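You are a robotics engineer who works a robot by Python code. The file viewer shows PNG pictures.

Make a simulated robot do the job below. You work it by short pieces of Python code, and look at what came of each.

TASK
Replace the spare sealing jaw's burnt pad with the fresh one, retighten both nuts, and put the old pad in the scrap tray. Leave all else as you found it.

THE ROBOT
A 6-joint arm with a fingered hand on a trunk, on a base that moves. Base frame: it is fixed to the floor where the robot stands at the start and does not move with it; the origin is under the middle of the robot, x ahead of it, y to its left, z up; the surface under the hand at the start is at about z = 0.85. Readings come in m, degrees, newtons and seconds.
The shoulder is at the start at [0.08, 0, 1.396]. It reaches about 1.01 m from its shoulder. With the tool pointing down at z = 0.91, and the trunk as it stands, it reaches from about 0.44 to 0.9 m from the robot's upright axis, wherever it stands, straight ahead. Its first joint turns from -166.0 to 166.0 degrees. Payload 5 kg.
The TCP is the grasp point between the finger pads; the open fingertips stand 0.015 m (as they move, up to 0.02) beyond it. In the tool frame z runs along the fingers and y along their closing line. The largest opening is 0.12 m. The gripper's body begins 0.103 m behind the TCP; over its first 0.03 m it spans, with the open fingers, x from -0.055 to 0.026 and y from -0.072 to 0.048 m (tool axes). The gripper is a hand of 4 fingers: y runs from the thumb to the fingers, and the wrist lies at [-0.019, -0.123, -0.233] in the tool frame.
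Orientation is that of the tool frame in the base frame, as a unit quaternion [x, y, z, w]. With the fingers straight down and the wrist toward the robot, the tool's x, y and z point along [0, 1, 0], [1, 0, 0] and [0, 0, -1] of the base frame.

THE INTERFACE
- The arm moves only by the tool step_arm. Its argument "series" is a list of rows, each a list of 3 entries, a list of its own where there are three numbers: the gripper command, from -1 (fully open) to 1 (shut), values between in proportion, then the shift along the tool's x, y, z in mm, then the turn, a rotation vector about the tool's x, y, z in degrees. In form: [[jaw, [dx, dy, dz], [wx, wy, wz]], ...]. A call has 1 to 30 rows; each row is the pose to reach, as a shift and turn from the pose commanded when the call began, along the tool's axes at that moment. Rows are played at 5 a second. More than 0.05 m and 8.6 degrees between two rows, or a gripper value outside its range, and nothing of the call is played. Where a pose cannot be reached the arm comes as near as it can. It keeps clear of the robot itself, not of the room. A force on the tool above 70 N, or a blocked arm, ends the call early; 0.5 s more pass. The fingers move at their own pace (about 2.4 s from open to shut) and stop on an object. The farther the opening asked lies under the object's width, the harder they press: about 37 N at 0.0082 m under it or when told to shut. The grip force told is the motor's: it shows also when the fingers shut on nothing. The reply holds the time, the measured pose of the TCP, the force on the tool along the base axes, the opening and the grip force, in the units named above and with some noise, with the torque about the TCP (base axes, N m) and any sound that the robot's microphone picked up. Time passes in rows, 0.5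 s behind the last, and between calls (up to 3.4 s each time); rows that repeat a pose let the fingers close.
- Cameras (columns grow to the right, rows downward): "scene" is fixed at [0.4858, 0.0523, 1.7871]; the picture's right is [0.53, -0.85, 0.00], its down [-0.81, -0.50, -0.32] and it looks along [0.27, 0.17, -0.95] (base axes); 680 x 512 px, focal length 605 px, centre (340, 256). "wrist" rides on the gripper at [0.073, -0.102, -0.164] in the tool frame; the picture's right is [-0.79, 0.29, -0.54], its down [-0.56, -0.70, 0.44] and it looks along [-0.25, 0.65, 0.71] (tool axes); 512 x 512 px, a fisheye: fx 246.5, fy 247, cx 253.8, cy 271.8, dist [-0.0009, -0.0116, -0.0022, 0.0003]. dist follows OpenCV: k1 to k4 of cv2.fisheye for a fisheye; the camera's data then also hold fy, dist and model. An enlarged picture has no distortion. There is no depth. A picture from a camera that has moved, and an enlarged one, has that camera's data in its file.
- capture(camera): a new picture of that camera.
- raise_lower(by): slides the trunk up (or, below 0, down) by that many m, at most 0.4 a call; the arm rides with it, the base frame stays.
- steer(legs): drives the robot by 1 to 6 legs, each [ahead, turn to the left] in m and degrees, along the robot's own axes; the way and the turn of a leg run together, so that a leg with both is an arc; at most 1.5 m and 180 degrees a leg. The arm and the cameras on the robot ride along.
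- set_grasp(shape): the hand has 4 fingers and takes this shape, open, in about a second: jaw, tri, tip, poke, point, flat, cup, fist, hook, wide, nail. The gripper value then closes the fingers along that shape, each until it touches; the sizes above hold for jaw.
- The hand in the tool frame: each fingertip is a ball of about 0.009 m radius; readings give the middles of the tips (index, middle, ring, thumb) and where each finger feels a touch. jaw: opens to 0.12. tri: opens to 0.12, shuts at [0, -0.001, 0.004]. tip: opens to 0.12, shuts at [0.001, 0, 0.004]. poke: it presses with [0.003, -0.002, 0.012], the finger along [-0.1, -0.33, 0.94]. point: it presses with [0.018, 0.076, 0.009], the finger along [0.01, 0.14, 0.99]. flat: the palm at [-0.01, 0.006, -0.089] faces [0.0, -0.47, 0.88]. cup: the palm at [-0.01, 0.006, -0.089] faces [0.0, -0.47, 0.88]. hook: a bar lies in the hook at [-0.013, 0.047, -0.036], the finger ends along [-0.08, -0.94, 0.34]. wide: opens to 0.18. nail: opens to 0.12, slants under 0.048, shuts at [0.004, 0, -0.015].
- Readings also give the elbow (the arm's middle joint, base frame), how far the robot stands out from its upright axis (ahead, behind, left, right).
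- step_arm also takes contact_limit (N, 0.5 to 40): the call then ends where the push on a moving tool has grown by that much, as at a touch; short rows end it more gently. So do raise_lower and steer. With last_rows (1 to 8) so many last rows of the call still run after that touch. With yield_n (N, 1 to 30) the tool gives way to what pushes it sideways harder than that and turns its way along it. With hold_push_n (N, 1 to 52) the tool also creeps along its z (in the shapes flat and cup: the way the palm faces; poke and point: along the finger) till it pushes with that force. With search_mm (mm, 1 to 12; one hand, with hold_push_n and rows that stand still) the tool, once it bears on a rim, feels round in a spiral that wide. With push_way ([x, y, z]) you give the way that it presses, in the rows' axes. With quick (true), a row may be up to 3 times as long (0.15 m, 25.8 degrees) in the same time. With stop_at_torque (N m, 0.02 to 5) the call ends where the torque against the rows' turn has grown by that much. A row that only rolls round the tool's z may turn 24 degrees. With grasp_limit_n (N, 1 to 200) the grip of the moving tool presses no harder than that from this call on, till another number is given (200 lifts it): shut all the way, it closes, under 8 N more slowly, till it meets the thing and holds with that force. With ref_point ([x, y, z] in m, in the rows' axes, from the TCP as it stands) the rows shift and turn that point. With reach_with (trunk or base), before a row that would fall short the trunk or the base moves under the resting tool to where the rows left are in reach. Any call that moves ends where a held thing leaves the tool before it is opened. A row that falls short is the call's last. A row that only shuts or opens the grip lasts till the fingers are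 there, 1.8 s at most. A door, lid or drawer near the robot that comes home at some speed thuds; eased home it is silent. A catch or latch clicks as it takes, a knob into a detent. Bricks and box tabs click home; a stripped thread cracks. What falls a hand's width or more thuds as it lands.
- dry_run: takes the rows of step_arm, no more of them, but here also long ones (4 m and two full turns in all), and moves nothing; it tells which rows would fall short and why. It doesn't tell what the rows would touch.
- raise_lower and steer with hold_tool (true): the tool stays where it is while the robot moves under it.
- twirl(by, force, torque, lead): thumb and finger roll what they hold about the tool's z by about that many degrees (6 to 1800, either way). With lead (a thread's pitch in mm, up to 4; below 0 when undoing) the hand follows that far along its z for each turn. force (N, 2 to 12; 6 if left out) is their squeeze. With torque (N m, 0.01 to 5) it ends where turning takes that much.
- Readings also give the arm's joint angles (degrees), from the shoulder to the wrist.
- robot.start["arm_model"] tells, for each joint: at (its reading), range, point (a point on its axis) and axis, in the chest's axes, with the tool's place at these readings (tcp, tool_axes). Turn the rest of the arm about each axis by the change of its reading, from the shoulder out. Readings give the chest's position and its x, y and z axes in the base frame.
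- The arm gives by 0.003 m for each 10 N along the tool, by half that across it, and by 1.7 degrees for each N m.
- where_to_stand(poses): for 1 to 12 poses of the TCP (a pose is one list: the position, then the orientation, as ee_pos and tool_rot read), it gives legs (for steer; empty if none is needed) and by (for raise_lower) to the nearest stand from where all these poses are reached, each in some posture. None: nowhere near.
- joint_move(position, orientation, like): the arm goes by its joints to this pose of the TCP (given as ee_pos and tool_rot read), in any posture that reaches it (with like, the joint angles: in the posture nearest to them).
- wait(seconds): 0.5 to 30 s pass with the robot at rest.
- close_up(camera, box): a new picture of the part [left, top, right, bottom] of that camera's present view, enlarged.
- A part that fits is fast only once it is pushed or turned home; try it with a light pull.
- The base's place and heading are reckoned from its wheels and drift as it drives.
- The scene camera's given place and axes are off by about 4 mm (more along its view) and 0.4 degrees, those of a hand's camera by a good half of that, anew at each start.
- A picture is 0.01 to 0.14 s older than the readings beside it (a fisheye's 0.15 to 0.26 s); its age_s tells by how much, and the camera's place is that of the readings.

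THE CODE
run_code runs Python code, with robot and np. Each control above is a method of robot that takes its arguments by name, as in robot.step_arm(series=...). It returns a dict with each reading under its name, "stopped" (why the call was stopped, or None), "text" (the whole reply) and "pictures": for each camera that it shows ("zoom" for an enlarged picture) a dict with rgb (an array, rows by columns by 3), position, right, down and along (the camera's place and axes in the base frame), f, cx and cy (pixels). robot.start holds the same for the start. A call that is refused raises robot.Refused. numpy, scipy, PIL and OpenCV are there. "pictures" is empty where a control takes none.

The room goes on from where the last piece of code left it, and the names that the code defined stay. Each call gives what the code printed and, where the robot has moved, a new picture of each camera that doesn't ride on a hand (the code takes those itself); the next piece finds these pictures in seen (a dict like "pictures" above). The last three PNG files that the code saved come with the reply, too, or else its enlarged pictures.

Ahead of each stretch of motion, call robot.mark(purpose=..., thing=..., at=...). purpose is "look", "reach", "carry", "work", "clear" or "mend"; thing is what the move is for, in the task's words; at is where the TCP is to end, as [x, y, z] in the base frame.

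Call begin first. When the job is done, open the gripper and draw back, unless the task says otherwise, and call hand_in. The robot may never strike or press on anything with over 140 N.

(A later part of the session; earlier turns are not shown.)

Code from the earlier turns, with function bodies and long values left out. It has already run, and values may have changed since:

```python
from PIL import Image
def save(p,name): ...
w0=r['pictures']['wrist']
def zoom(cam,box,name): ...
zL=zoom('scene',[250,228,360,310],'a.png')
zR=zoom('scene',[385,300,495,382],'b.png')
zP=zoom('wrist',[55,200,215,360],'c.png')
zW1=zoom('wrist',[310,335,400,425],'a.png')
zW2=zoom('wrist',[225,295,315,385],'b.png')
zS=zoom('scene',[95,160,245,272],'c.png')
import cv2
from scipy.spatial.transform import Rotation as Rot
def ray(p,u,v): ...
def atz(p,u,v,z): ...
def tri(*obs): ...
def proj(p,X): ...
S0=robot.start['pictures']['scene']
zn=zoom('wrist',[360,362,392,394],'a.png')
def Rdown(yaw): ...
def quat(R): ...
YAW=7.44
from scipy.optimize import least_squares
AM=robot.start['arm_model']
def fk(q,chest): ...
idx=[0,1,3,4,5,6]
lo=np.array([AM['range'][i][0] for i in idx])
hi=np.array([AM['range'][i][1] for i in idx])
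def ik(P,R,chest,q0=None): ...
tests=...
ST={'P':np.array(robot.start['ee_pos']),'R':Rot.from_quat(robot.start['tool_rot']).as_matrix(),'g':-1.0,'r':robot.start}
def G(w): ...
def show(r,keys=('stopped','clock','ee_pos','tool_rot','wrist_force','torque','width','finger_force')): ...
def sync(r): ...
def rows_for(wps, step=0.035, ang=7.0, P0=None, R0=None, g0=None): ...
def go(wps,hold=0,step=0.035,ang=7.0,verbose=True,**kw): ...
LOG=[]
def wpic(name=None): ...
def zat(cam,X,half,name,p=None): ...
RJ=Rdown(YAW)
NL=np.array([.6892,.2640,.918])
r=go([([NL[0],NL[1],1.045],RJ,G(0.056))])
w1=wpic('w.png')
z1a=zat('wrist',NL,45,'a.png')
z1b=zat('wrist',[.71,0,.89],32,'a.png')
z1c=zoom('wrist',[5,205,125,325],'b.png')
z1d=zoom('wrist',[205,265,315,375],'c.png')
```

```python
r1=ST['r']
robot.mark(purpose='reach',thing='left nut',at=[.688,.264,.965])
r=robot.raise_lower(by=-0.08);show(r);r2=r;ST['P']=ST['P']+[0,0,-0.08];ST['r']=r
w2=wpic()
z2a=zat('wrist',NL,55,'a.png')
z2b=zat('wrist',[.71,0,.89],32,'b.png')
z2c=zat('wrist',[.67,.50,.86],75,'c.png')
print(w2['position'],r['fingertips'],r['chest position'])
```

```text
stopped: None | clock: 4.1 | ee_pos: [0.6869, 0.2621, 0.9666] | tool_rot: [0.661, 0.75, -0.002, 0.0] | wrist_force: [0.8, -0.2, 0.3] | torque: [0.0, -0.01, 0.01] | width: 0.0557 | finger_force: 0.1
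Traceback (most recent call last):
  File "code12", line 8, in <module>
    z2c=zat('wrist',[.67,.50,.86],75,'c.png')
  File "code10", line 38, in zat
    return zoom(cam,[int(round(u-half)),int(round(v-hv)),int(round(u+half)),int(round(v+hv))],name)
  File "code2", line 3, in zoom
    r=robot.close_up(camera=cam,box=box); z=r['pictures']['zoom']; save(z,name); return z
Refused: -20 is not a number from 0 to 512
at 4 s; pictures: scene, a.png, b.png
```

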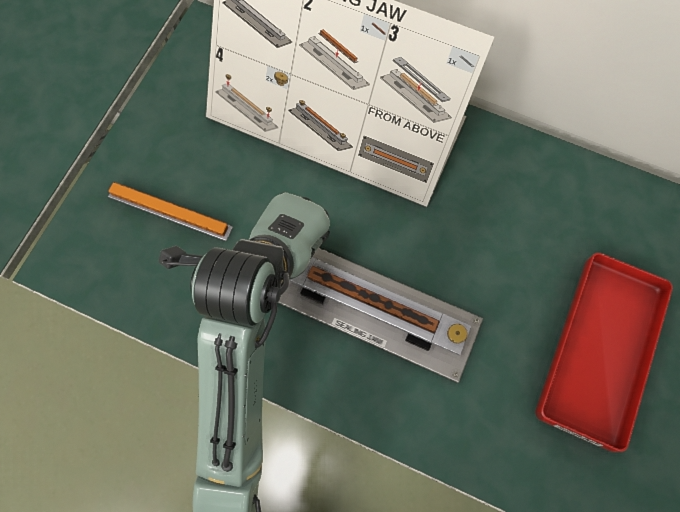

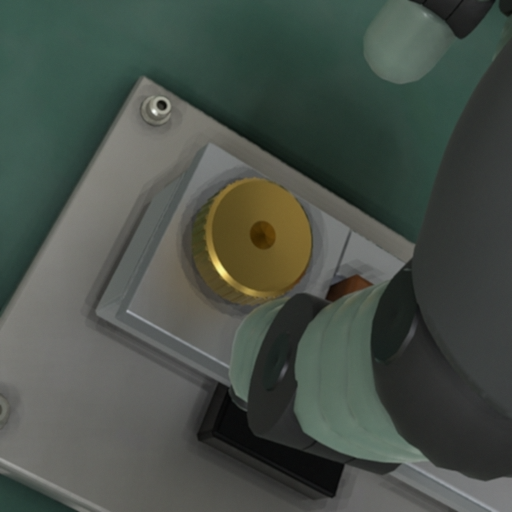

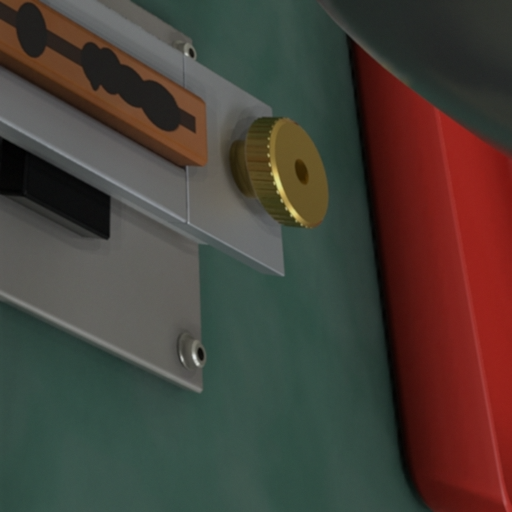

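```python
def zat(cam,X,half,name,p=None):
    p=p or (LOG[-1] if cam=='wrist' else S0)
    u,v=proj(p,X); hv=half if cam=='wrist' else half*512/680
    W=512 if cam=='wrist' else 680
    u=np.clip(u,half,W-half);v=np.clip(v,hv,512-hv)
    return zoom(cam,[int(round(u-half)),int(round(v-hv)),int(round(u+half)),int(round(v+hv))],name)
def corr(p,x):
    q=dict(p);A=np.array([p['right'],p['down'],p['along']]).T
    q['position']=np.array(p['position'])+A@x[:3]/1000
    A2=A@Rot.from_rotvec(np.radians(x[3:6])).as_matrix()
    q['right'],q['down'],q['along']=A2.T
    return q
def isscene(p): return abs(p['position'][2]-1.7871)<1e-3
OBS={
'nutL':[(zL,256,205),(z1a,271,226),(z2a,262.5,234.5)],
'nutR':[(zR,451,206),(z1b,309.5,183),(z2b,302,171)],
'fFL':[(zL,243,123),(z1a,234,134),(z2a,210,143)],
'fNL':[(zL,162,287),(z1a,144,297),(z2a,126,310)],
'fNR':[(zR,465,339),(zW1,310,257),(zn,243,345),(z1b,295,281),(z2b,284,274)],
'fFR':[(zR,533,162),(z1b,300,122),(z2b,272,109)],
'sFL':[(zL,258,82),(zW2,180,107),(z1a,200,87),(z2a,161,104)],
'sNL':[(zL,104,388),(z1a,28,385)],
'sNR':[(zR,440,462),(zW1,261,314),(zn,139,464),(z1b,222.5,358),(z2b,201,354)],
'sFR':[(zR,568,128),(z1b,242,68),(z2b,191,53)],
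'seamFL':[(zL,407,193),(z1a,372,212),(z2a,352,229)],
'seamNL':[(zL,329,358),(z1a,300,377)],
'seamNR':[(zR,287,263),(zn,122,292),(z1b,195,230),(z2b,188,222)],
'seamFR':[(zR,357,87),(z1b,208,69),(z2b,184,56)],
'pNR':[(zR,455,511),(zW1,263,335),(z1b,224,394),(z2b,202,391)],
'pFL':[(zL,247,52),(zW2,156,82),(z1a,185,58),(z2a,143,75)],
'bNL':[(zS,59,167),(zP,99,179),(z1c,80,167)],
'bNR':[(zS,595,366),(zP,466,320),(z1c,470,348)],
'bFR':[(zS,624,303),(z1c,492,321)],
'burnR':[(zR,297,152),(zn,123,171),(z1b,206,137),(z2b,195,125)],
}
LEVEL=[['nutL','nutR'],['fFL','fNL','fNR','fFR','seamFL','seamNL','seamNR','seamFR'],['sFL','sNL','sNR','sFR'],['pNR','pFL'],['bNL','bNR','bFR']]
def toolpt(r,t): return np.array(r['ee_pos'])+Rot.from_quat(r['tool_rot']).apply(t)
def campt(p,t):
    # a tool-frame point as the nominal wrist camera has it
    Ct=CT; A=np.array([p['right'],p['down'],p['along']]).T
    return np.array(p['position'])+A@(Ct.T@(np.array(t)-CP))
A0=np.array([w0['right'],w0['down'],w0['along']]).T;R0=Rot.from_quat(robot.start['tool_rot']).as_matrix()
CT=R0.T@A0;CP=R0.T@(w0['position']-robot.start['ee_pos']);print(CP)
for p,r_ in((w1,r1),(w2,r2)):
    Rr=Rot.from_quat(r_['tool_rot']).as_matrix();print(Rr.T@(p['position']-r_['ee_pos']))
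print(proj(z1d,campt(z1d,r1['fingertips'][0])),proj(z2a,campt(z2a,r2['fingertips'][0])), proj(z2a,campt(z2a,r2['fingertips'][3])))
FIX=[]
def bundle(verbose=True):
    names=list(OBS);X0=np.array([tri(*OBS[n])[0] for n in names])
    keys=sorted({tuple(np.round(o[0]['position'],4)) for n in names for o in OBS[n] if not isscene(o[0])})
    def cam(p,x):
        if isscene(p): return corr(p,x[:6])
        k=keys.index(tuple(np.round(p['position'],4)))
        return corr(p,x[6:12]+x[12+6*k:18+6*k])
    n0=12+6*len(keys)
    def f(x):
        X=x[n0:].reshape(-1,3)/1000;res=[x[:3]/[3,3,5],x[3:6]/.3,x[6:9]/2,x[9:12]/.2,(x[12:n0].reshape(-1,6)/[.3,.3,.3,.06,.06,.06]).ravel()]
        for n,Xi in zip(names,X):
            for p,u,v in OBS[n]: res.append((proj(cam(p,x),Xi)-[u,v])/1.2)
        for L in LEVEL:
            zz=np.array([X[names.index(n),2] for n in L]);res.append((zz-zz.mean())/.0002)
        for p,t,u,v,s in FIX: res.append((proj(corr(p,x[6:12]),campt(p,t))-[u,v])/s)
        return np.concatenate(res)
    s=least_squares(f,np.r_[np.zeros(n0),X0.ravel()*1000],loss='soft_l1')
    X=s.x[n0:].reshape(-1,3)/1000
    cov=np.linalg.inv(s.jac.T@s.jac);sd=np.sqrt(np.diag(cov))
    if verbose:
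        print('scene',s.x[:6],'wrist',s.x[6:12],'rms',np.sqrt(np.mean(s.fun**2)))
        for i,n in enumerate(names): print(n,X[i],sd[n0+3*i:n0+3*i+3].round(1))
    return s.x[:6],s.x[6:12],dict(zip(names,X))
XS,XW,PT=bundle()
```

```text
[ 0.0721 -0.1023 -0.1646]
[ 0.0735 -0.1021 -0.1646]
[ 0.0731 -0.1012 -0.1638]
[251.7124 110.19  ] [416.2351  46.4414] [300.879  362.1373]
scene [-2.0606 -0.7773 -1.9723 -0.1248  0.0227 -0.1602] wrist [ 0.2688  1.0563  0.1943  0.0834  0.1082 -0.0106] rms 0.5843400619116711
nutL [0.6866 0.2645 0.9187] [2.  2.  2.5]
nutR [ 0.7222 -0.0019  0.9187] [2.3 2.7 2.5]
fFL [0.7075 0.2838 0.8998] [2.1 2.  2.6]
fNL [0.6609 0.2777 0.8998] [2.  2.  2.6]
fNR [ 0.7011 -0.0211  0.8998] [2.3 2.8 2.6]
fFR [ 0.7473 -0.0149  0.8998] [2.3 2.7 2.6]
sFL [0.7284 0.2964 0.8627] [2.1 2.1 2.7]
sNL [0.638  0.2841 0.8628] [2.1 2.1 2.7]
sNR [ 0.6799 -0.0334  0.8627] [2.4 2.9 2.7]
sFR [ 0.7706 -0.0212  0.8627] [2.4 2.8 2.7]
seamFL [0.7137 0.2387 0.8998] [2.1 2.1 2.6]
seamNL [0.6673 0.2323 0.8998] [2.1 2.1 2.6]
seamNR [0.6949 0.0237 0.8998] [2.2 2.6 2.6]
seamFR [0.7411 0.0301 0.8998] [2.3 2.6 2.6]
pNR [ 0.6728 -0.0428  0.8567] [2.4 2.9 2.7]
pFL [0.7356 0.3053 0.8567] [2.1 2.1 2.7]
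bNL [0.6345 0.6062 0.8517] [2.3 2.3 2.9]
bNR [0.6756 0.3916 0.8517] [2.2 2.1 2.9]
bFR [0.7008 0.3967 0.8517] [2.2 2.1 2.9]
burnR [0.7169 0.035  0.9093] [2.2 2.6 2.6]
at 4 s; pictures: none, as the robot has not moved
```

```python
def drawball(z,t,rad=0.009,col=(255,0,0),img=None,x=None):
    img=z['rgb'].copy() if img is None else img
    C=campt(z,t);zc=z if x is None else corr(z,x)
    d=C-zc['position'];D=np.linalg.norm(d);d/=D;a=np.cross(d,[0,0,1]);a/=np.linalg.norm(a);b=np.cross(d,a)
    pts=np.array([proj(zc,C+rad*(np.cos(t_)*a+np.sin(t_)*b)) for t_ in np.linspace(0,2*np.pi,60)])
    cv2.polylines(img,[(pts*16).astype(np.int32)],True,col,1,cv2.LINE_AA,4);return img
rr=ST['r'];print(rr['fingertips'])
zi=zat('wrist',campt(w2,rr['fingertips'][0]),22,'a.png')
Image.fromarray(drawball(zi,rr['fingertips'][0])).save('a.png')
zth=zat('wrist',campt(w2,rr['fingertips'][3]),30,'b.png')
Image.fromarray(drawball(zth,rr['fingertips'][3])).save('b.png')
```

```text
[[-0.0002, 0.0369, 0.005], [-0.0123, -0.0033, -0.0551], [-0.0334, -0.0084, -0.0651], [0.0008, -0.0395, 0.003]]
at 4 s; pictures: a.png, b.png
```

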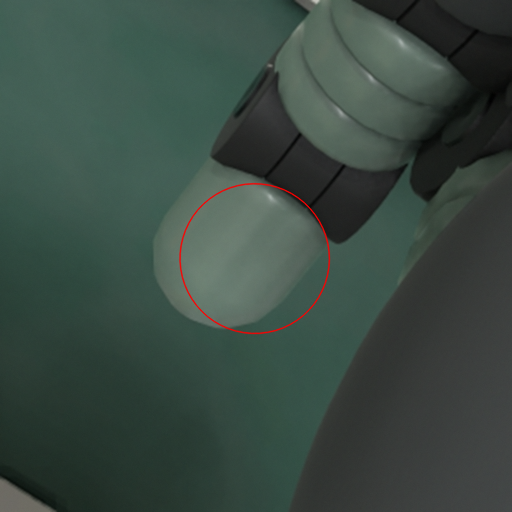

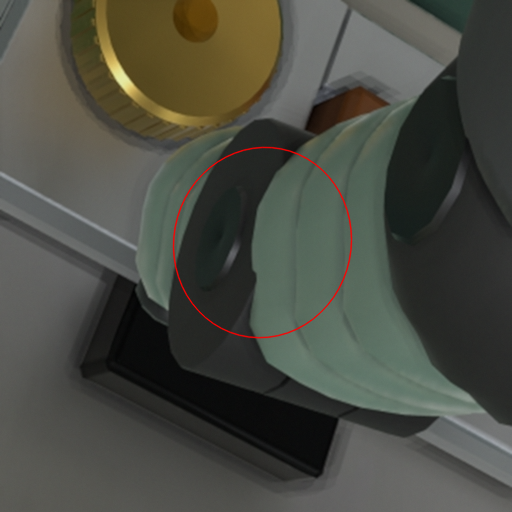

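```python
Image.fromarray(drawball(z1d,r1['fingertips'][0])).save('a.png')
Image.fromarray(drawball(z2a,r2['fingertips'][0])).save('b.png')
print({a:b for a,b in z1d.items() if a!='rgb'});print({a:b for a,b in zi.items() if a!='rgb'})
ims=[]
for p,r_ in((w0,robot.start),(w1,r1),(w2,r2)):
    im=p['rgb'].copy()
    big=dict(p);big['rgb']=cv2.resize(im,None,fx=4,fy=4,interpolation=cv2.INTER_CUBIC)
    for k in('f','fy'):big[k]=p[k]*4
    for k in('cx','cy'):big[k]=p[k]*4
    o=None
    for t in r_['fingertips']: o=drawball(big,t,img=o)
    ims.append(o[900:1700,760:1260])
Image.fromarray(np.hstack(ims)).save('c.png')
```

```text
{'position': array([0.5774, 0.3227, 1.2106]), 'right': array([ 0.3893, -0.7435,  0.5437]), 'down': array([-0.6236, -0.6472, -0.4384]), 'along': array([ 0.6778, -0.1683, -0.7156]), 'f': 1058.8, 'cx': 225.7, 'cy': 29.9, 'age_s': 0.245}
{'position': array([0.5777, 0.3224, 1.1305]), 'right': array([ 0.3887, -0.7447,  0.5426]), 'down': array([-0.6252, -0.6457, -0.4384]), 'along': array([ 0.6768, -0.1688, -0.7166]), 'f': 1910.0, 'cx': 207.2, 'cy': 113.0, 'age_s': 0.246}
at 4 s; pictures: a.png, b.png, c.png
```

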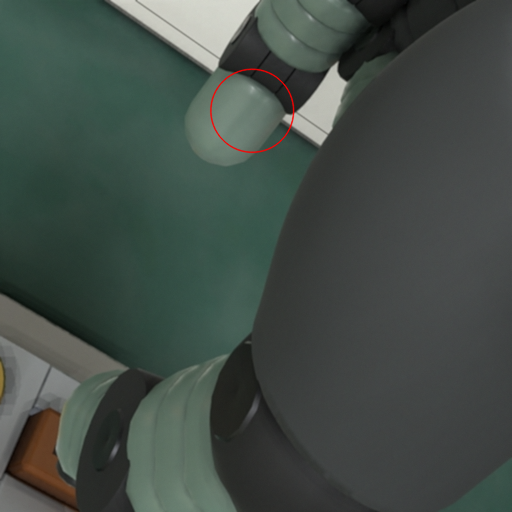

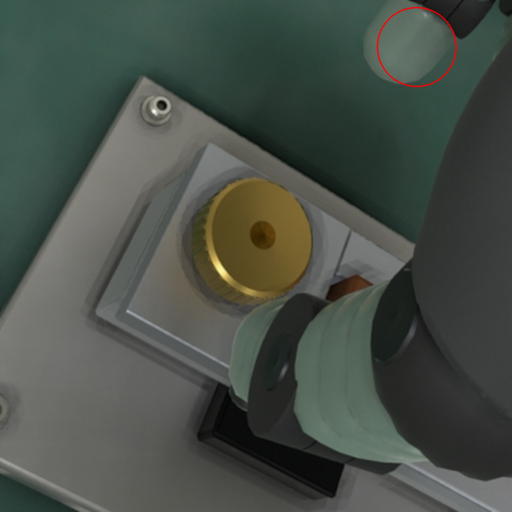

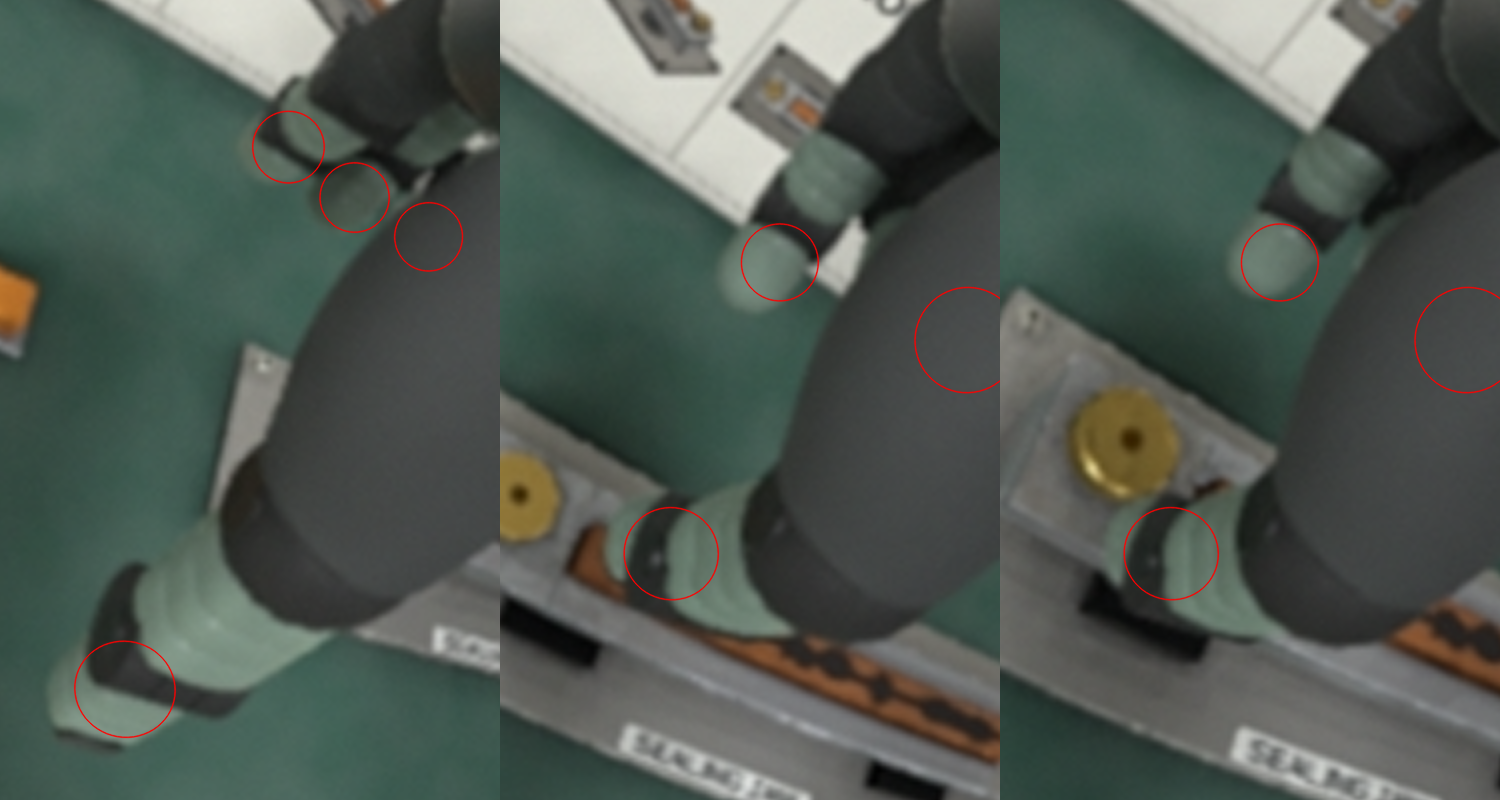

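```python
CP=np.array([0.073,-0.1019,-0.1643])
FIX=[(zi,r2['fingertips'][0],227,254,5.0)]
XS,XW,PT=bundle()
Image.fromarray(np.hstack([drawball(zi,r2['fingertips'][0],x=XW),drawball(zth,r2['fingertips'][3],x=XW)])).save('a.png')
```

```text
scene [-0.8675 -0.6631 -3.7811 -0.1209  0.1046 -0.1749] wrist [ 3.2717  1.4833  0.04    0.1021  0.1546 -0.0168] rms 0.591261125680682
nutL [0.6873 0.262  0.9207] [1.4 0.9 1.9]
nutR [ 0.7229 -0.0044  0.9207] [1.8 1.8 1.8]
fFL [0.7082 0.2812 0.9018] [1.5 0.9 1.9]
fNL [0.6617 0.2751 0.9017] [1.4 0.9 1.9]
fNR [ 0.7018 -0.0236  0.9018] [1.8 1.9 1.9]
fFR [ 0.748  -0.0174  0.9018] [1.9 1.9 1.9]
sFL [0.7291 0.2938 0.8647] [1.5 0.9 2. ]
sNL [0.6388 0.2815 0.8647] [1.4 1.  2. ]
sNR [ 0.6807 -0.036   0.8647] [1.8 2.  2. ]
sFR [ 0.7714 -0.0237  0.8647] [2. 2. 2.]
seamFL [0.7145 0.2361 0.9018] [1.5 1.  1.9]
seamNL [0.668  0.2298 0.9017] [1.4 1.  1.9]
seamNR [0.6956 0.0213 0.9018] [1.7 1.7 1.9]
seamFR [0.7419 0.0277 0.9018] [1.8 1.7 1.9]
pNR [ 0.6736 -0.0453  0.8587] [1.8 2.1 2. ]
pFL [0.7363 0.3027 0.8587] [1.6 0.9 2. ]
bNL [0.6353 0.6035 0.8534] [1.7 1.5 2.4]
bNR [0.6764 0.389  0.8534] [1.6 1.  2.4]
bFR [0.7016 0.394  0.8534] [1.6 1.1 2.4]
burnR [0.7177 0.0325 0.9113] [1.7 1.7 1.9]
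at 4 s; pictures: a.png
```

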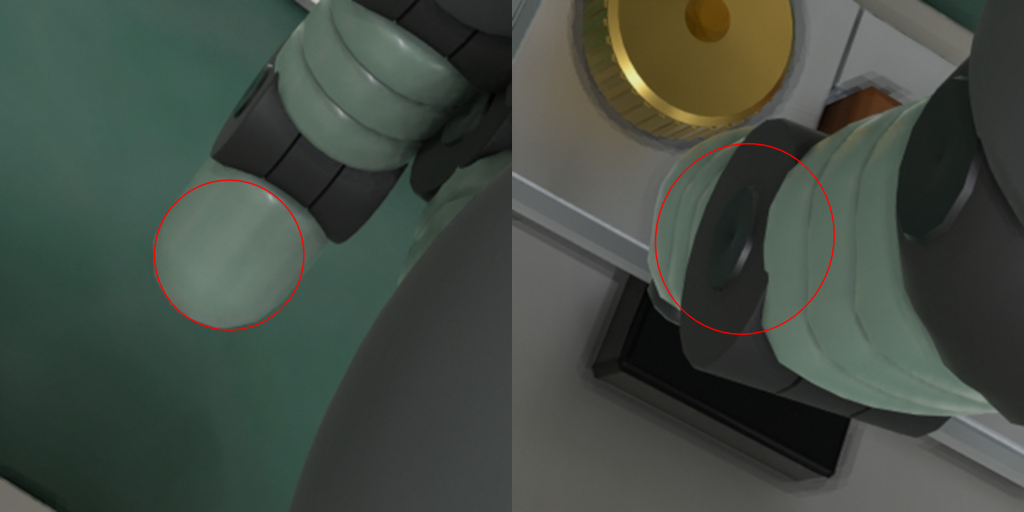

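```python
NL=PT['nutL'].copy();NR=PT['nutR'].copy()
d=NL-NR;YAW=np.degrees(np.arctan2(d[1],d[0]))-90;print(YAW,np.linalg.norm(d));RJ=Rdown(YAW)
ex,ey=RJ[:,0],RJ[:,1]
sync(r2)
T=NL+ey*0.0008;T[2]=0.9195
robot.mark(purpose='reach',thing='left nut',at=T.tolist())
r=go([(T+[0,0,.012],RJ,G(0.044)),(T,RJ,G(0.044),0.006)],hold=1,contact_limit=6)
print(r['fingertips'])
w3=wpic('w.png')
z3a=zat('wrist',NL,40,'a.png')
print(atz(corr(z3a,XW),256,256,.92), proj(corr(z3a,XW),NL))
```

```text
7.62652129370575 0.26871836595542364
stopped: None | clock: 6.3 | ee_pos: [0.6886, 0.2623, 0.9205] | tool_rot: [0.657, 0.754, 0.002, 0.0] | wrist_force: [0.5, -0.1, 0.5] | torque: [-0.01, -0.03, 0.03] | width: 0.0429 | finger_force: 0.0
[[0.0001, 0.0316, 0.0049], [-0.0109, -0.0046, -0.0563], [-0.0323, -0.0083, -0.0659], [0.0003, -0.032, 0.0039]]
[0.6879 0.2566 0.92  ] [227.4682 233.8513]
at 6 s; pictures: scene, w.png, a.png
```

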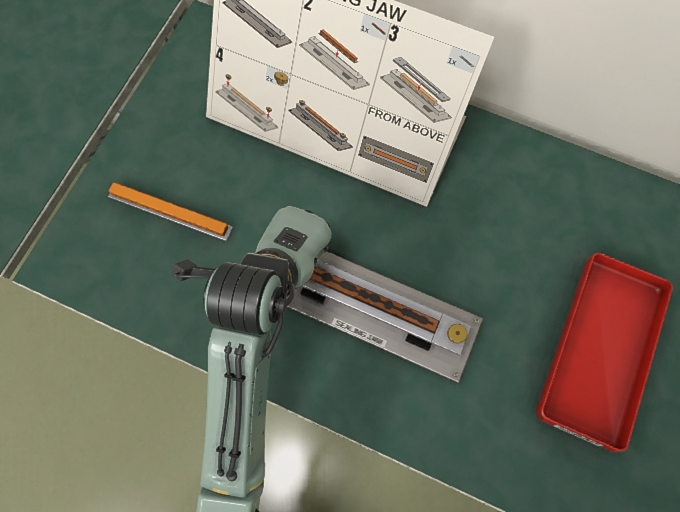

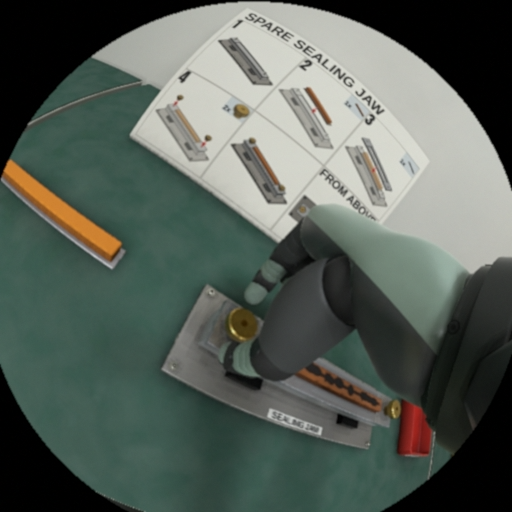

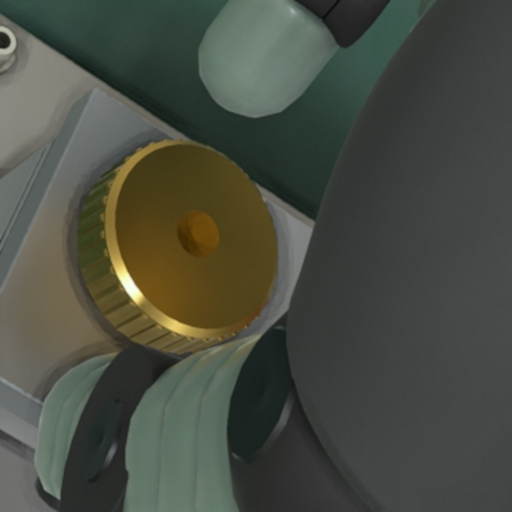

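```python
r3=ST['r']
for i in range(3):
    p=wpic();print(p['position'],p['right'],p['along'],p['age_s'])
print(z3a['position'],z3a['right'],z3a['along'],z3a['f'],z3a['cx'],z3a['cy'])
z3a=zat('wrist',NL+[0,0.008,0],50,'a.png')
z3b=zat('wrist',[.71,0,.89],32,'b.png')
z3c=zoom('wrist',[0,150,130,280],'c.png')
for n in('nutL','fFL','fNL','sFL','pFL'):print(n,proj(corr(z3a,XW),PT[n]))
for n in('nutR','fNR','sNR','pNR','seamNR'):print(n,proj(corr(z3b,XW),PT[n]))
for n in('bNR','bFR'):print(n,proj(corr(z3c,XW),PT[n]))
```

```text
[0.578  0.3219 1.0822] [ 0.393  -0.7438  0.5407] [ 0.682  -0.1585 -0.7139] 0.215
[0.578  0.3219 1.0822] [ 0.393  -0.7438  0.5407] [ 0.682  -0.1585 -0.7139] 0.215
[0.578  0.3219 1.0822] [ 0.393  -0.7438  0.5407] [ 0.682  -0.1585 -0.7139] 0.215
[0.578  0.3219 1.0822] [ 0.393  -0.7438  0.5407] [ 0.682  -0.1585 -0.7139] 1476.0 254.2 -79.3
nutL [270.4997 263.2239]
fFL [186.6568 146.5314]
fNL [ 86.3534 366.4431]
sFL [107.0123 106.9096]
pFL [81.6349 71.551 ]
nutR [304.4093 171.5152]
fNR [285.31   276.6383]
sNR [193.3545 356.1599]
pNR [194.2399 393.8439]
seamNR [193.4128 223.6034]
bNR [351.57   495.0077]
bFR [367.889  476.7575]
at 6 s; pictures: a.png, b.png, c.png
```

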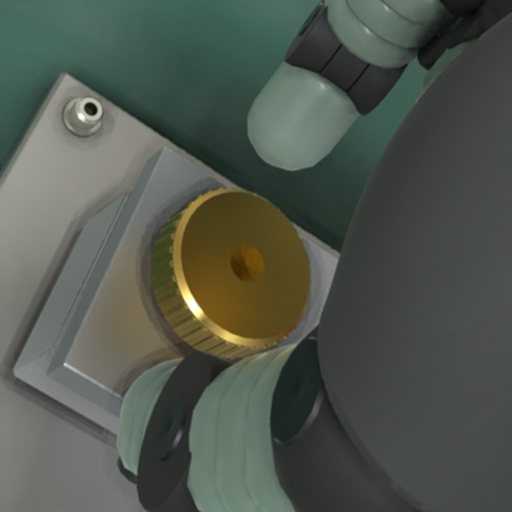

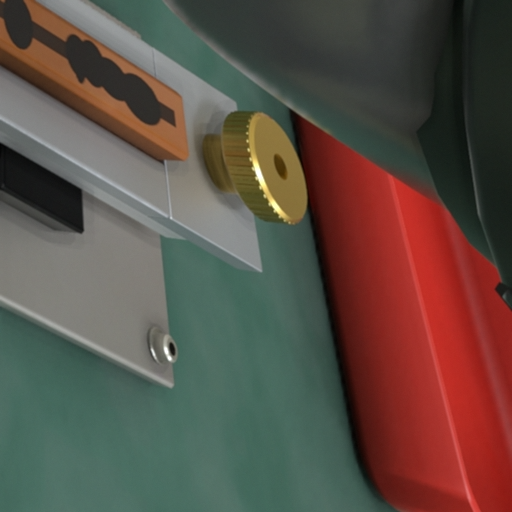

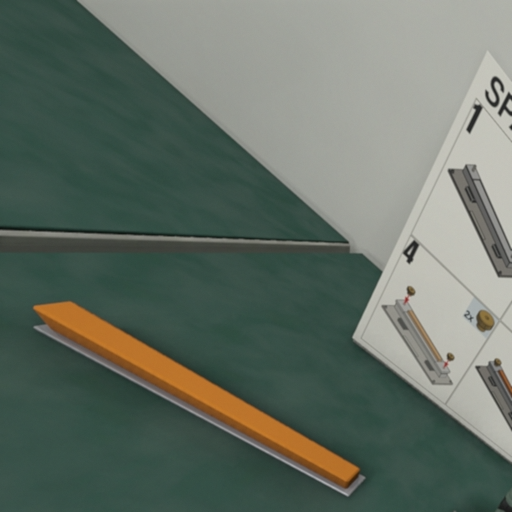

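```python
new={'nutL':(z3a,247.5,263),'fFL':(z3a,165,147),'fNL':(z3a,64,365),'sFL':(z3a,91,109),'pFL':(z3a,65,73),
'nutR':(z3b,280.5,166),'fNR':(z3b,262,271),'sNR':(z3b,172,349),'pNR':(z3b,173,387),'seamNR':(z3b,171,217),'burnR':(z3b,174,118),
'bNR':(z3c,348,495),'bFR':(z3c,365,477),'bNL':(z3c,34,327)}
def pnp(obs):
    def f(x): return np.concatenate([proj(corr(p,XW+x),PT[n])-[u,v] for n,(p,u,v) in obs.items()])
    s=least_squares(f,np.zeros(6));p=list(obs.values())[0][0];A=np.array([p['right'],p['down'],p['along']]).T
    print('base shift mm',A@s.x[:3],'rot',A@s.x[3:],'res',s.fun.round(1));return s.x
pnp(new)
print(r3['text'])
```

```text
base shift mm [-0.5253 -1.8038  4.1674] rot [-0.1554 -0.1588  0.0016] res [-0.9 -0.2  1.1  0.7  0.4 -0.6 -1.3 -0.6  0.   0.4  0.1  0.2 -0.2 -0.9
  0.   0.2 -0.1 -0.5 -0.4  0.5  0.9  0.8  0.9  0.5  0.2  0.4 -0.2 -0.1]
clock: 6.3
ee_pos: [0.6886, 0.2623, 0.9205]
tool_rot: [0.657, 0.754, 0.002, 0.0]
wrist_force: [0.5, -0.1, 0.5]
torque: [-0.01, -0.03, 0.03]
width: 0.0429
finger_force: 0.0
shape: tip
fingertips: [[0.0001, 0.0316, 0.0049], [-0.0109, -0.0046, -0.0563], [-0.0323, -0.0083, -0.0659], [0.0003, -0.032, 0.0039]]
joint angles: [-24.7, 30.4, 0.0, 95.0, -10.0, -89.5, 13.7]
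elbow: [0.2954, 0.1004, 0.9855]
joints allow a turn about the tool's z of: [80.0, -120.0]
trunk travel left (down, up): [-0.595, 0.245]
robot x, y, heading: [-0.0001, 0.0015, -0.0]
stands out: [0.748, 0.296, 0.338, 0.338]
chest position: [-0.0001, -0.0002, 1.3178]
chest axes: [[1.0, 0.0, -0.0001], [0.0, 1.0, -0.0001], [0.0001, 0.0001, 1.0]]
at 6 s; pictures: none, as the robot has not moved
```

```python
r=robot.wait(seconds=0.5);show(r);r3=r;print(r['fingertips'])
w3=wpic();print(w3['position'],Rot.from_quat(r['tool_rot']).as_matrix().T@(w3['position']-r['ee_pos']))
z4a=zat('wrist',NL+[0,0.008,0],50,'a.png')
z4b=zat('wrist',[.71,0,.89],32,'b.png')
for n in('nutL','fFL','fNL','sFL','pFL'):print(n,proj(corr(z4a,XW),PT[n]))
for n in('nutR','fNR','sNR','pNR','seamNR'):print(n,proj(corr(z4b,XW),PT[n]))
```

```text
stopped: None | clock: 6.8 | ee_pos: [0.6884, 0.2623, 0.9206] | tool_rot: [0.657, 0.754, 0.002, 0.0] | wrist_force: [1.1, -0.1, -0.7] | torque: [0.0, -0.03, 0.0] | width: 0.0429 | finger_force: 0.1
[[0.0001, 0.0316, 0.0049], [-0.0109, -0.0046, -0.0563], [-0.0323, -0.0083, -0.0659], [0.0003, -0.032, 0.0039]]
[0.5778 0.3219 1.0822] [ 0.0746 -0.1009 -0.1617]
nutL [271.0127 262.4005]
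fFL [187.1371 145.8937]
fNL [ 87.0473 365.5662]
sFL [107.4553 106.4171]
pFL [82.0685 71.0985]
nutR [297.4417 169.1094]
fNR [278.5107 273.5342]
sNR [187.2164 352.5844]
pNR [188.1086 390.0186]
seamNR [187.2265 220.8465]
at 7 s; pictures: scene, a.png, b.png
```

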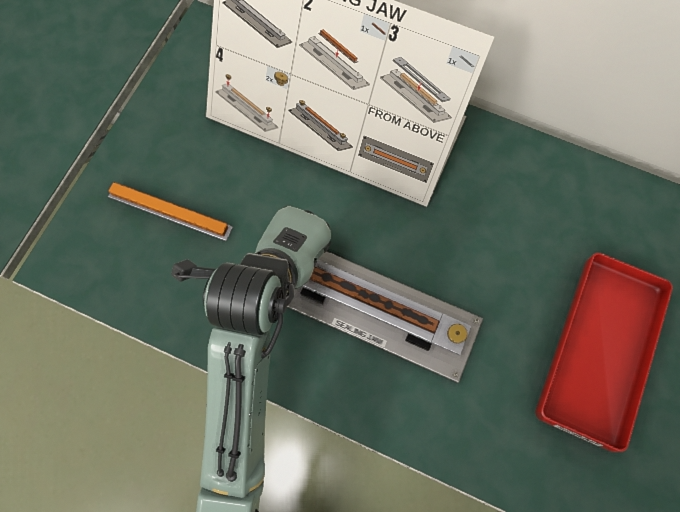

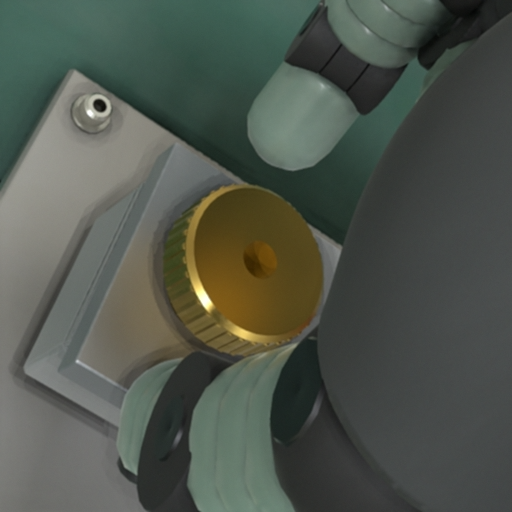

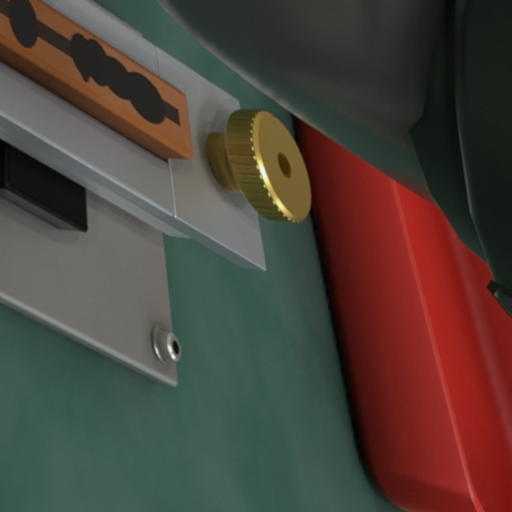

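```python
zi2=zat('wrist',campt(w3,r3['fingertips'][0]),22,'c.png')
Image.fromarray(drawball(zi2,r3['fingertips'][0],x=XW)).save('c.png')
z4c=zoom('wrist',[0,150,130,280],'b.png')
Rr=Rot.from_quat(r3['tool_rot']).as_matrix();A=np.array([w3['right'],w3['down'],w3['along']]).T
print(np.degrees(Rot.from_matrix((Rr.T@A)@CT.T).as_rotvec()))
print(fk(r3['joint angles'],np.array(r3['chest position']))[0], fk(r2['joint angles'],np.array(r2['chest position']))[0],r2['ee_pos'],fk(r1['joint angles'],np.array(r1['chest position']))[0],r1['ee_pos'])
print(campt(w3,[0,0,0]),campt(w2,[0,0,0]),campt(w1,[0,0,0]),campt(w0,[0,0,0]))
print(r3['chest position'],r2['chest position'])
```

```text
[-0.0819 -0.0879 -0.0736]
[0.6889 0.2613 0.9191] [0.6865 0.2619 0.9658] [0.6869, 0.2621, 0.9666] [0.6867 0.2625 1.0455] [0.6874, 0.2626, 1.0456]
[0.6895 0.264  0.9183] [0.688  0.2625 0.9663] [0.688  0.2629 1.0466] [0.6075 0.3775 1.0298]
[-0.0001, -0.0002, 1.3178] [-0.0006, -0.0003, 1.3178]
at 7 s; pictures: c.png, b.png
```

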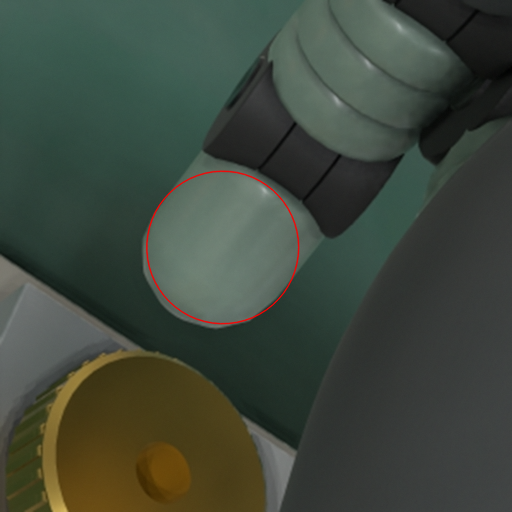

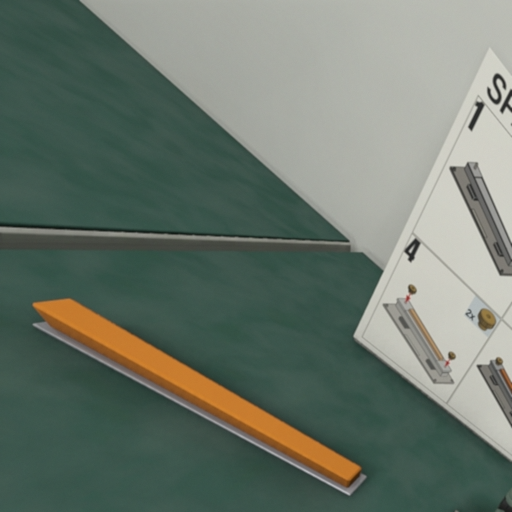

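```python
new={'nutL':(z4a,260.5,259),'fFL':(z4a,176,142),'fNL':(z4a,77,359),'sFL':(z4a,100,104.5),'pFL':(z4a,74,69),
'nutR':(z4b,284.5,165),'fNR':(z4b,266,269),'sNR':(z4b,176,348),'pNR':(z4b,177,385),'seamNR':(z4b,175,215),'burnR':(z4b,178,116),
'bNR':(z4c,350,494),'bFR':(z4c,367,476),'bNL':(z4c,33,324)}
pnp(new)
for n,o in new.items(): OBS[n].append(o)
FIX.append((zi2,r3['fingertips'][0],219,250,5.0))
LOOSE={tuple(np.round(w1['position'],4)):2.0,tuple(np.round(w2['position'],4)):2.0}
def bundle(verbose=True):
    names=list(OBS);X0=np.array([tri(*OBS[n])[0] for n in names])
    keys=sorted({tuple(np.round(o[0]['position'],4)) for n in names for o in OBS[n] if not isscene(o[0])})
    sg=np.array([[LOOSE.get(k,.7)]*3+[LOOSE.get(k,.7)*.12]*3 for k in keys])
    def cam(p,x):
        if isscene(p): return corr(p,x[:6])
        k=keys.index(tuple(np.round(p['position'],4)))
        return corr(p,x[6:12]+x[12+6*k:18+6*k])
    n0=12+6*len(keys)
    def f(x):
        X=x[n0:].reshape(-1,3)/1000;res=[x[:3]/[3,3,5],x[3:6]/.3,x[6:9]/2.3,x[9:12]/.2,(x[12:n0].reshape(-1,6)/sg).ravel()]
        for n,Xi in zip(names,X):
            for p,u,v in OBS[n]: res.append((proj(cam(p,x),Xi)-[u,v])/1.0)
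        for L in LEVEL:
            zz=np.array([X[names.index(n),2] for n in L]);res.append((zz-zz.mean())/.0002)
        for p,t,u,v,s in FIX: res.append((proj(corr(p,x[6:12]),campt(p,t))-[u,v])/s)
        return np.concatenate(res)
    s=least_squares(f,np.r_[np.zeros(n0),X0.ravel()*1000],loss='soft_l1')
    X=s.x[n0:].reshape(-1,3)/1000
    cov=np.linalg.inv(s.jac.T@s.jac);sd=np.sqrt(np.diag(cov))
    if verbose:
        print('scene',s.x[:6],'wrist',s.x[6:12],'rms',np.sqrt(np.mean(s.fun**2)))
        for k,v in zip(keys,s.x[12:n0].reshape(-1,6)): print(np.array(k),v.round(2))
        for i,n in enumerate(names): print(n,X[i],sd[n0+3*i:n0+3*i+3].round(1))
    return s.x[:6],s.x[6:12],dict(zip(names,X))
XS,XW,PT=bundle()
def toolframe(obs):
    # true pose of the tool from known points seen by the hand camera
    x=pnp(obs);p=corr(list(obs.values())[0][0],x);A=np.array([p['right'],p['down'],p['along']]).T
    return campt(p,[0,0,0]),A@CT.T
Pt,Rt=toolframe(new);print(Pt,'nut in tool',Rt.T@(PT['nutL']-Pt)*1000)
```

```text
base shift mm [-1.3704 -1.1247  1.259 ] rot [-0.1543 -0.2573  0.0356] res [-0.5 -1.4  1.4  0.6 -0.1  0.7 -1.1 -0.3 -0.2  0.2 -0.1 -0.6 -0.2 -0.7
 -0.3 -0.4 -0.3 -0.   0.1  0.8  1.   1.1  0.4  0.3 -0.3  0.2  0.4 -0.3]
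scene [ 0.6436 -0.3474 -0.6996 -0.0959 -0.0648 -0.0566] wrist [ 3.3983  1.1804 -0.6661  0.0924  0.1701 -0.012 ] rms 0.4937045929920592
[0.5054 0.4507 1.1939] [-0.53 -0.3   0.26  0.04 -0.04 -0.01]
[0.5774 0.3227 1.2106] [ 0.14  0.85  2.15 -0.12 -0.25  0.22]
[0.5777 0.3224 1.1305] [-0.91 -0.35  0.41 -0.02 -0.01  0.09]
[0.5778 0.3219 1.0822] [ 0.53  0.26 -0.82  0.    0.11 -0.03]
nutL [0.687  0.2629 0.9207] [1.8 1.1 2.3]
nutR [ 0.722  -0.0025  0.9206] [2.1 2.2 2.3]
fFL [0.7079 0.2823 0.9018] [1.9 1.1 2.3]
fNL [0.6616 0.2762 0.9018] [1.7 1.1 2.3]
fNR [ 0.7009 -0.0216  0.9018] [2.1 2.3 2.3]
fFR [ 0.747  -0.0155  0.9019] [2.3 2.3 2.3]
sFL [0.7287 0.2947 0.865 ] [2.  1.1 2.5]
sNL [0.6385 0.2826 0.865 ] [1.7 1.1 2.5]
sNR [ 0.6798 -0.0338  0.8649] [2.1 2.4 2.5]
sFR [ 0.7701 -0.0216  0.8649] [2.4 2.4 2.5]
seamFL [0.7141 0.2371 0.9019] [1.9 1.2 2.3]
seamNL [0.6677 0.2308 0.9018] [1.8 1.2 2.3]
seamNR [0.6949 0.0231 0.9019] [2.  2.1 2.3]
seamFR [0.7409 0.0294 0.9018] [2.2 2.1 2.3]
pNR [ 0.6727 -0.043   0.859 ] [2.1 2.4 2.5]
pFL [0.7359 0.3036 0.8589] [2.  1.1 2.5]
bNL [0.6355 0.6045 0.8536] [2.  1.7 2.7]
bNR [0.6763 0.39   0.8536] [1.9 1.1 2.7]
bFR [0.7015 0.3949 0.8536] [2.  1.1 2.7]
burnR [0.7169 0.0342 0.9112] [2.1 2.  2.3]
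base shift mm [-0.8752 -0.4612  0.6139] rot [-0.0792 -0.1601 -0.0224] res [-0.3 -0.8  1.   0.5  0.   0.3 -0.9 -0.2 -0.3  0.1 -0.1 -0.4 -0.1 -0.5
 -0.2 -0.3 -0.3 -0.   0.1  0.6  0.7  0.9  0.4  0.2 -0.3  0.2  0.3 -0.1]
[0.6891 0.2632 0.9193] nut in tool [-0.0831 -2.0815 -1.4683]
at 7 s; pictures: none, as the robot has not moved
```

```python
robot.mark(purpose='reach',thing='left nut',at=(ST['P']-ey*0.0016).tolist())
r=go([(ST['P']-ey*0.0016,RJ,G(0.022))],hold=3,grasp_limit_n=8)
print(r['text'])
```

```text
stopped: None | clock: 8.1 | ee_pos: [0.6876, 0.2616, 0.9192] | tool_rot: [0.657, 0.754, 0.002, 0.0] | wrist_force: [0.2, 0.4, 0.0] | torque: [0.02, -0.04, 0.0] | width: 0.025 | finger_force: 7.4
clock: 8.1
ee_pos: [0.6876, 0.2616, 0.9192]
tool_rot: [0.657, 0.754, 0.002, 0.0]
wrist_force: [0.2, 0.4, 0.0]
mean force: [0.53, 0.09, 0.01]
torque: [0.02, -0.04, 0.0]
width: 0.025
finger_force: 7.4
shape: tip
fingertips: [[0.0009, 0.0199, 0.005], [-0.0114, -0.0039, -0.0602], [-0.0315, -0.0076, -0.0701], [-0.0005, -0.0222, 0.0032]]
touch: [[0.0003, 0.013, 0.0051], -, -, [-0.0011, -0.0135, 0.0035]]
joint angles: [-24.7, 30.2, 0.0, 95.3, -10.0, -89.5, 13.7]
elbow: [0.2974, 0.0976, 0.9839]
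joints allow a turn about the tool's z of: [80.0, -120.0]
trunk travel left (down, up): [-0.595, 0.245]
robot x, y, heading: [-0.0001, 0.0015, -0.0]
stands out: [0.741, 0.296, 0.338, 0.338]
chest position: [0.0014, 0.0002, 1.3185]
chest axes: [[1.0, 0.0, -0.0002], [0.0, 1.0, -0.0002], [0.0002, 0.0002, 1.0]]
at 8 s; pictures: scene
```

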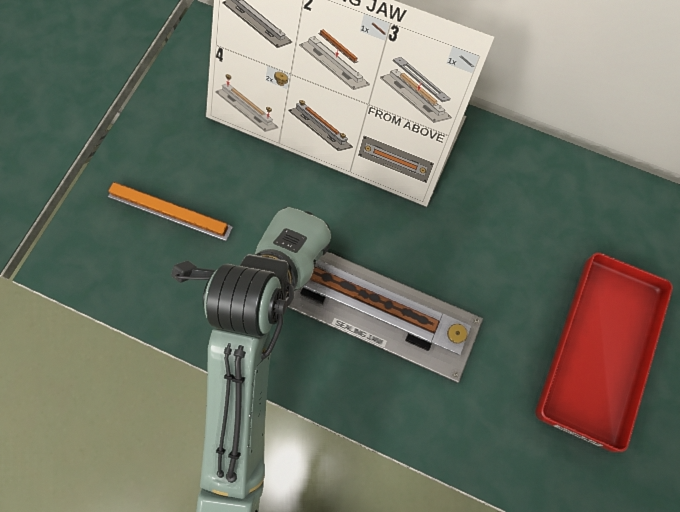

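```python
rG1=r;PG1=ST['P'].copy()
robot.mark(purpose='work',thing='left nut',at=(ST['P']+[0,0,.008]).tolist())
r=robot.twirl(by=-360,force=8,torque=1.0,lead=-1.0);print(r['text']);rt=r
w=wpic()
z5a=zat('wrist',NL+[0,0.008,0],50,'a.png')
```

```text
clock: 40.3
ee_pos: [0.687, 0.2607, 0.931]
tool_rot: [-0.15, 0.989, 0.006, 0.002]
wrist_force: [0.0, -0.3, 0.4]
torque: [0.0, 0.0, -0.06]
width: 0.021
finger_force: 3.6
shape: tip
fingertips: [[0.0018, 0.018, 0.0047], [-0.0122, -0.0044, -0.064], [-0.0323, -0.0061, -0.0747], [-0.0002, -0.0183, 0.0034]]
touch: [[0.0015, 0.0137, 0.011], -, -, [0.0006, -0.0133, 0.0095]]
joint angles: [-12.4, 51.4, 0.0, 56.5, 39.5, -106.8, -82.7]
elbow: [0.4151, 0.0729, 1.095]
trunk travel left (down, up): [-0.597, 0.243]
robot x, y, heading: [-0.0001, 0.0015, -0.0]
stands out: [0.798, 0.296, 0.338, 0.338]
chest position: [0.0011, 0.0, 1.3185]
chest axes: [[1.0, 0.0, 0.0], [0.0, 1.0, 0.0], [0.0, 0.0, 1.0]]
fingers rolled: -221.0
strokes: 4
stopped: it has come off its thread and is still held
at 40 s; pictures: scene, a.png
```

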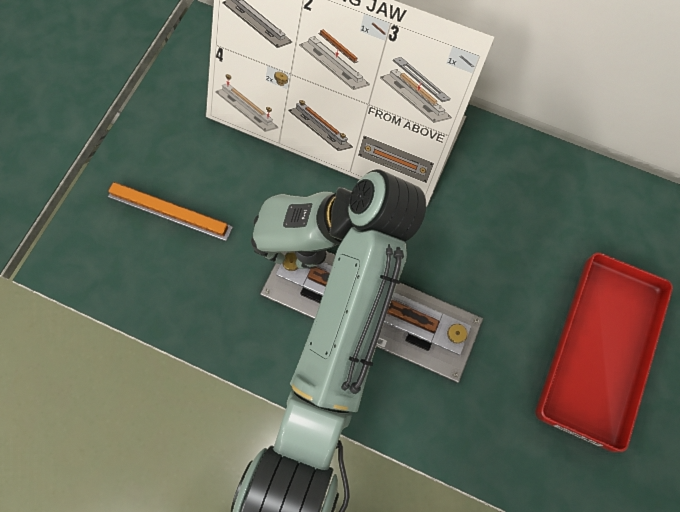

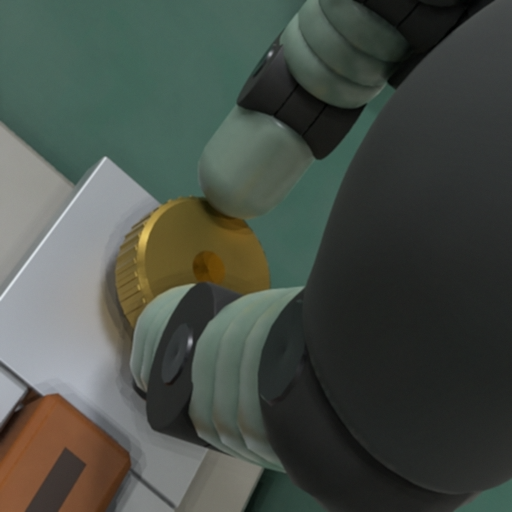

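```python
sync(rt);ST['g']=G(0.021)
save(w,'w.png')
z5b=zat('wrist',NL+[0,-0.01,-0.01],75,'a.png')
z5c=zat('wrist',NL,25,'b.png')
for n in('nutL','fFL','fNL','sFL','pFL','sNL','seamFL','seamNL'):print(n,proj(corr(z5b,XW),PT[n]))
zs=zoom('scene',[250,228,360,310],'c.png')
```

```text
nutL [293.2851 182.7082]
fFL [336.7654 207.9191]
fNL [233.09   116.8588]
sFL [334.9386 252.0986]
pFL [349.4305 252.7079]
sNL [155.5531  97.3332]
seamFL [274.801  327.0365]
seamNL [152.2354 226.0373]
at 40 s; pictures: a.png, b.png, c.png
```

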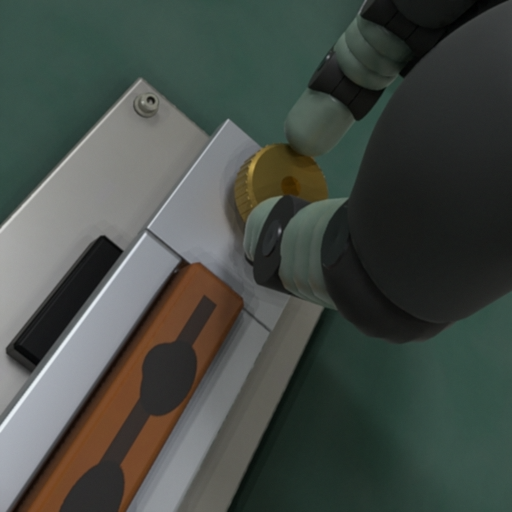

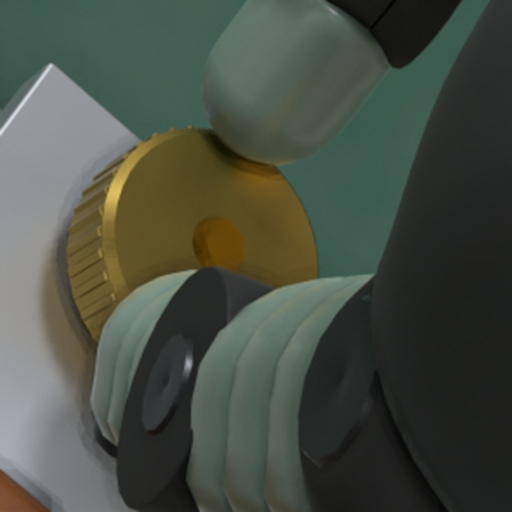

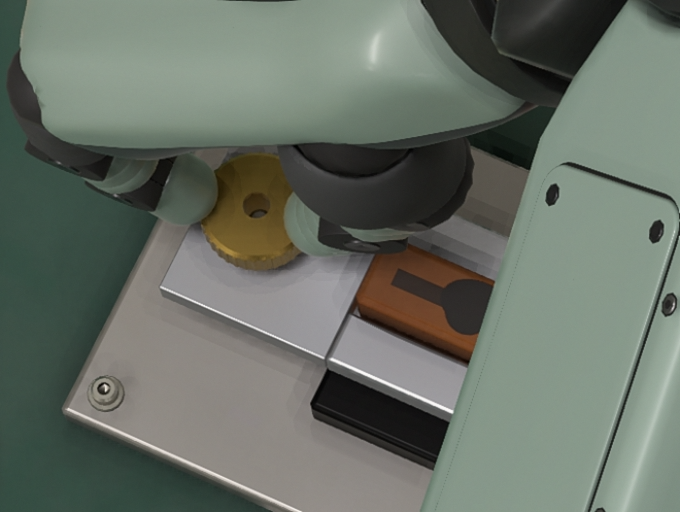

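```python
ob={'fNL':(z5c,52,64),'sNL':(z5b,151,100),'seamNL':(z5b,146.5,228.5),'seamFL':(z5b,270.5,331)}
x=pnp(ob)
def rise(z,u,v,x,P):
    f=lambda h: proj(corr(z,x),P+[0,0,h[0]/1000])-[u,v]
    s=least_squares(f,[0.]);return s.x,s.fun
print(rise(z5c,219,243,x,PT['nutL']))
# scene picture: shift of the nut against the first picture
a=zL['rgb'].astype(float);b=zs['rgb'].astype(float)
Image.fromarray(cv2.resize(np.hstack([zL['rgb'][140:290,190:330],zs['rgb'][140:290,190:330]]),None,fx=4,fy=4,interpolation=cv2.INTER_CUBIC)).save('a.png')
print(proj(corr(zL,XS),PT['nutL']+[0,0,.001])-proj(corr(zL,XS),PT['nutL']))
```

```text
base shift mm [ 1.8636  0.0986 -1.3548] rot [0.537  0.2317 0.269 ] res [ 0.  -0.1  0.   0.1  0.1  0.1 -0.2  0. ]
(array([-4.4276]), array([10.712 , 18.6073]))
[-0.3155 -1.2687]
at 40 s; pictures: a.png
```

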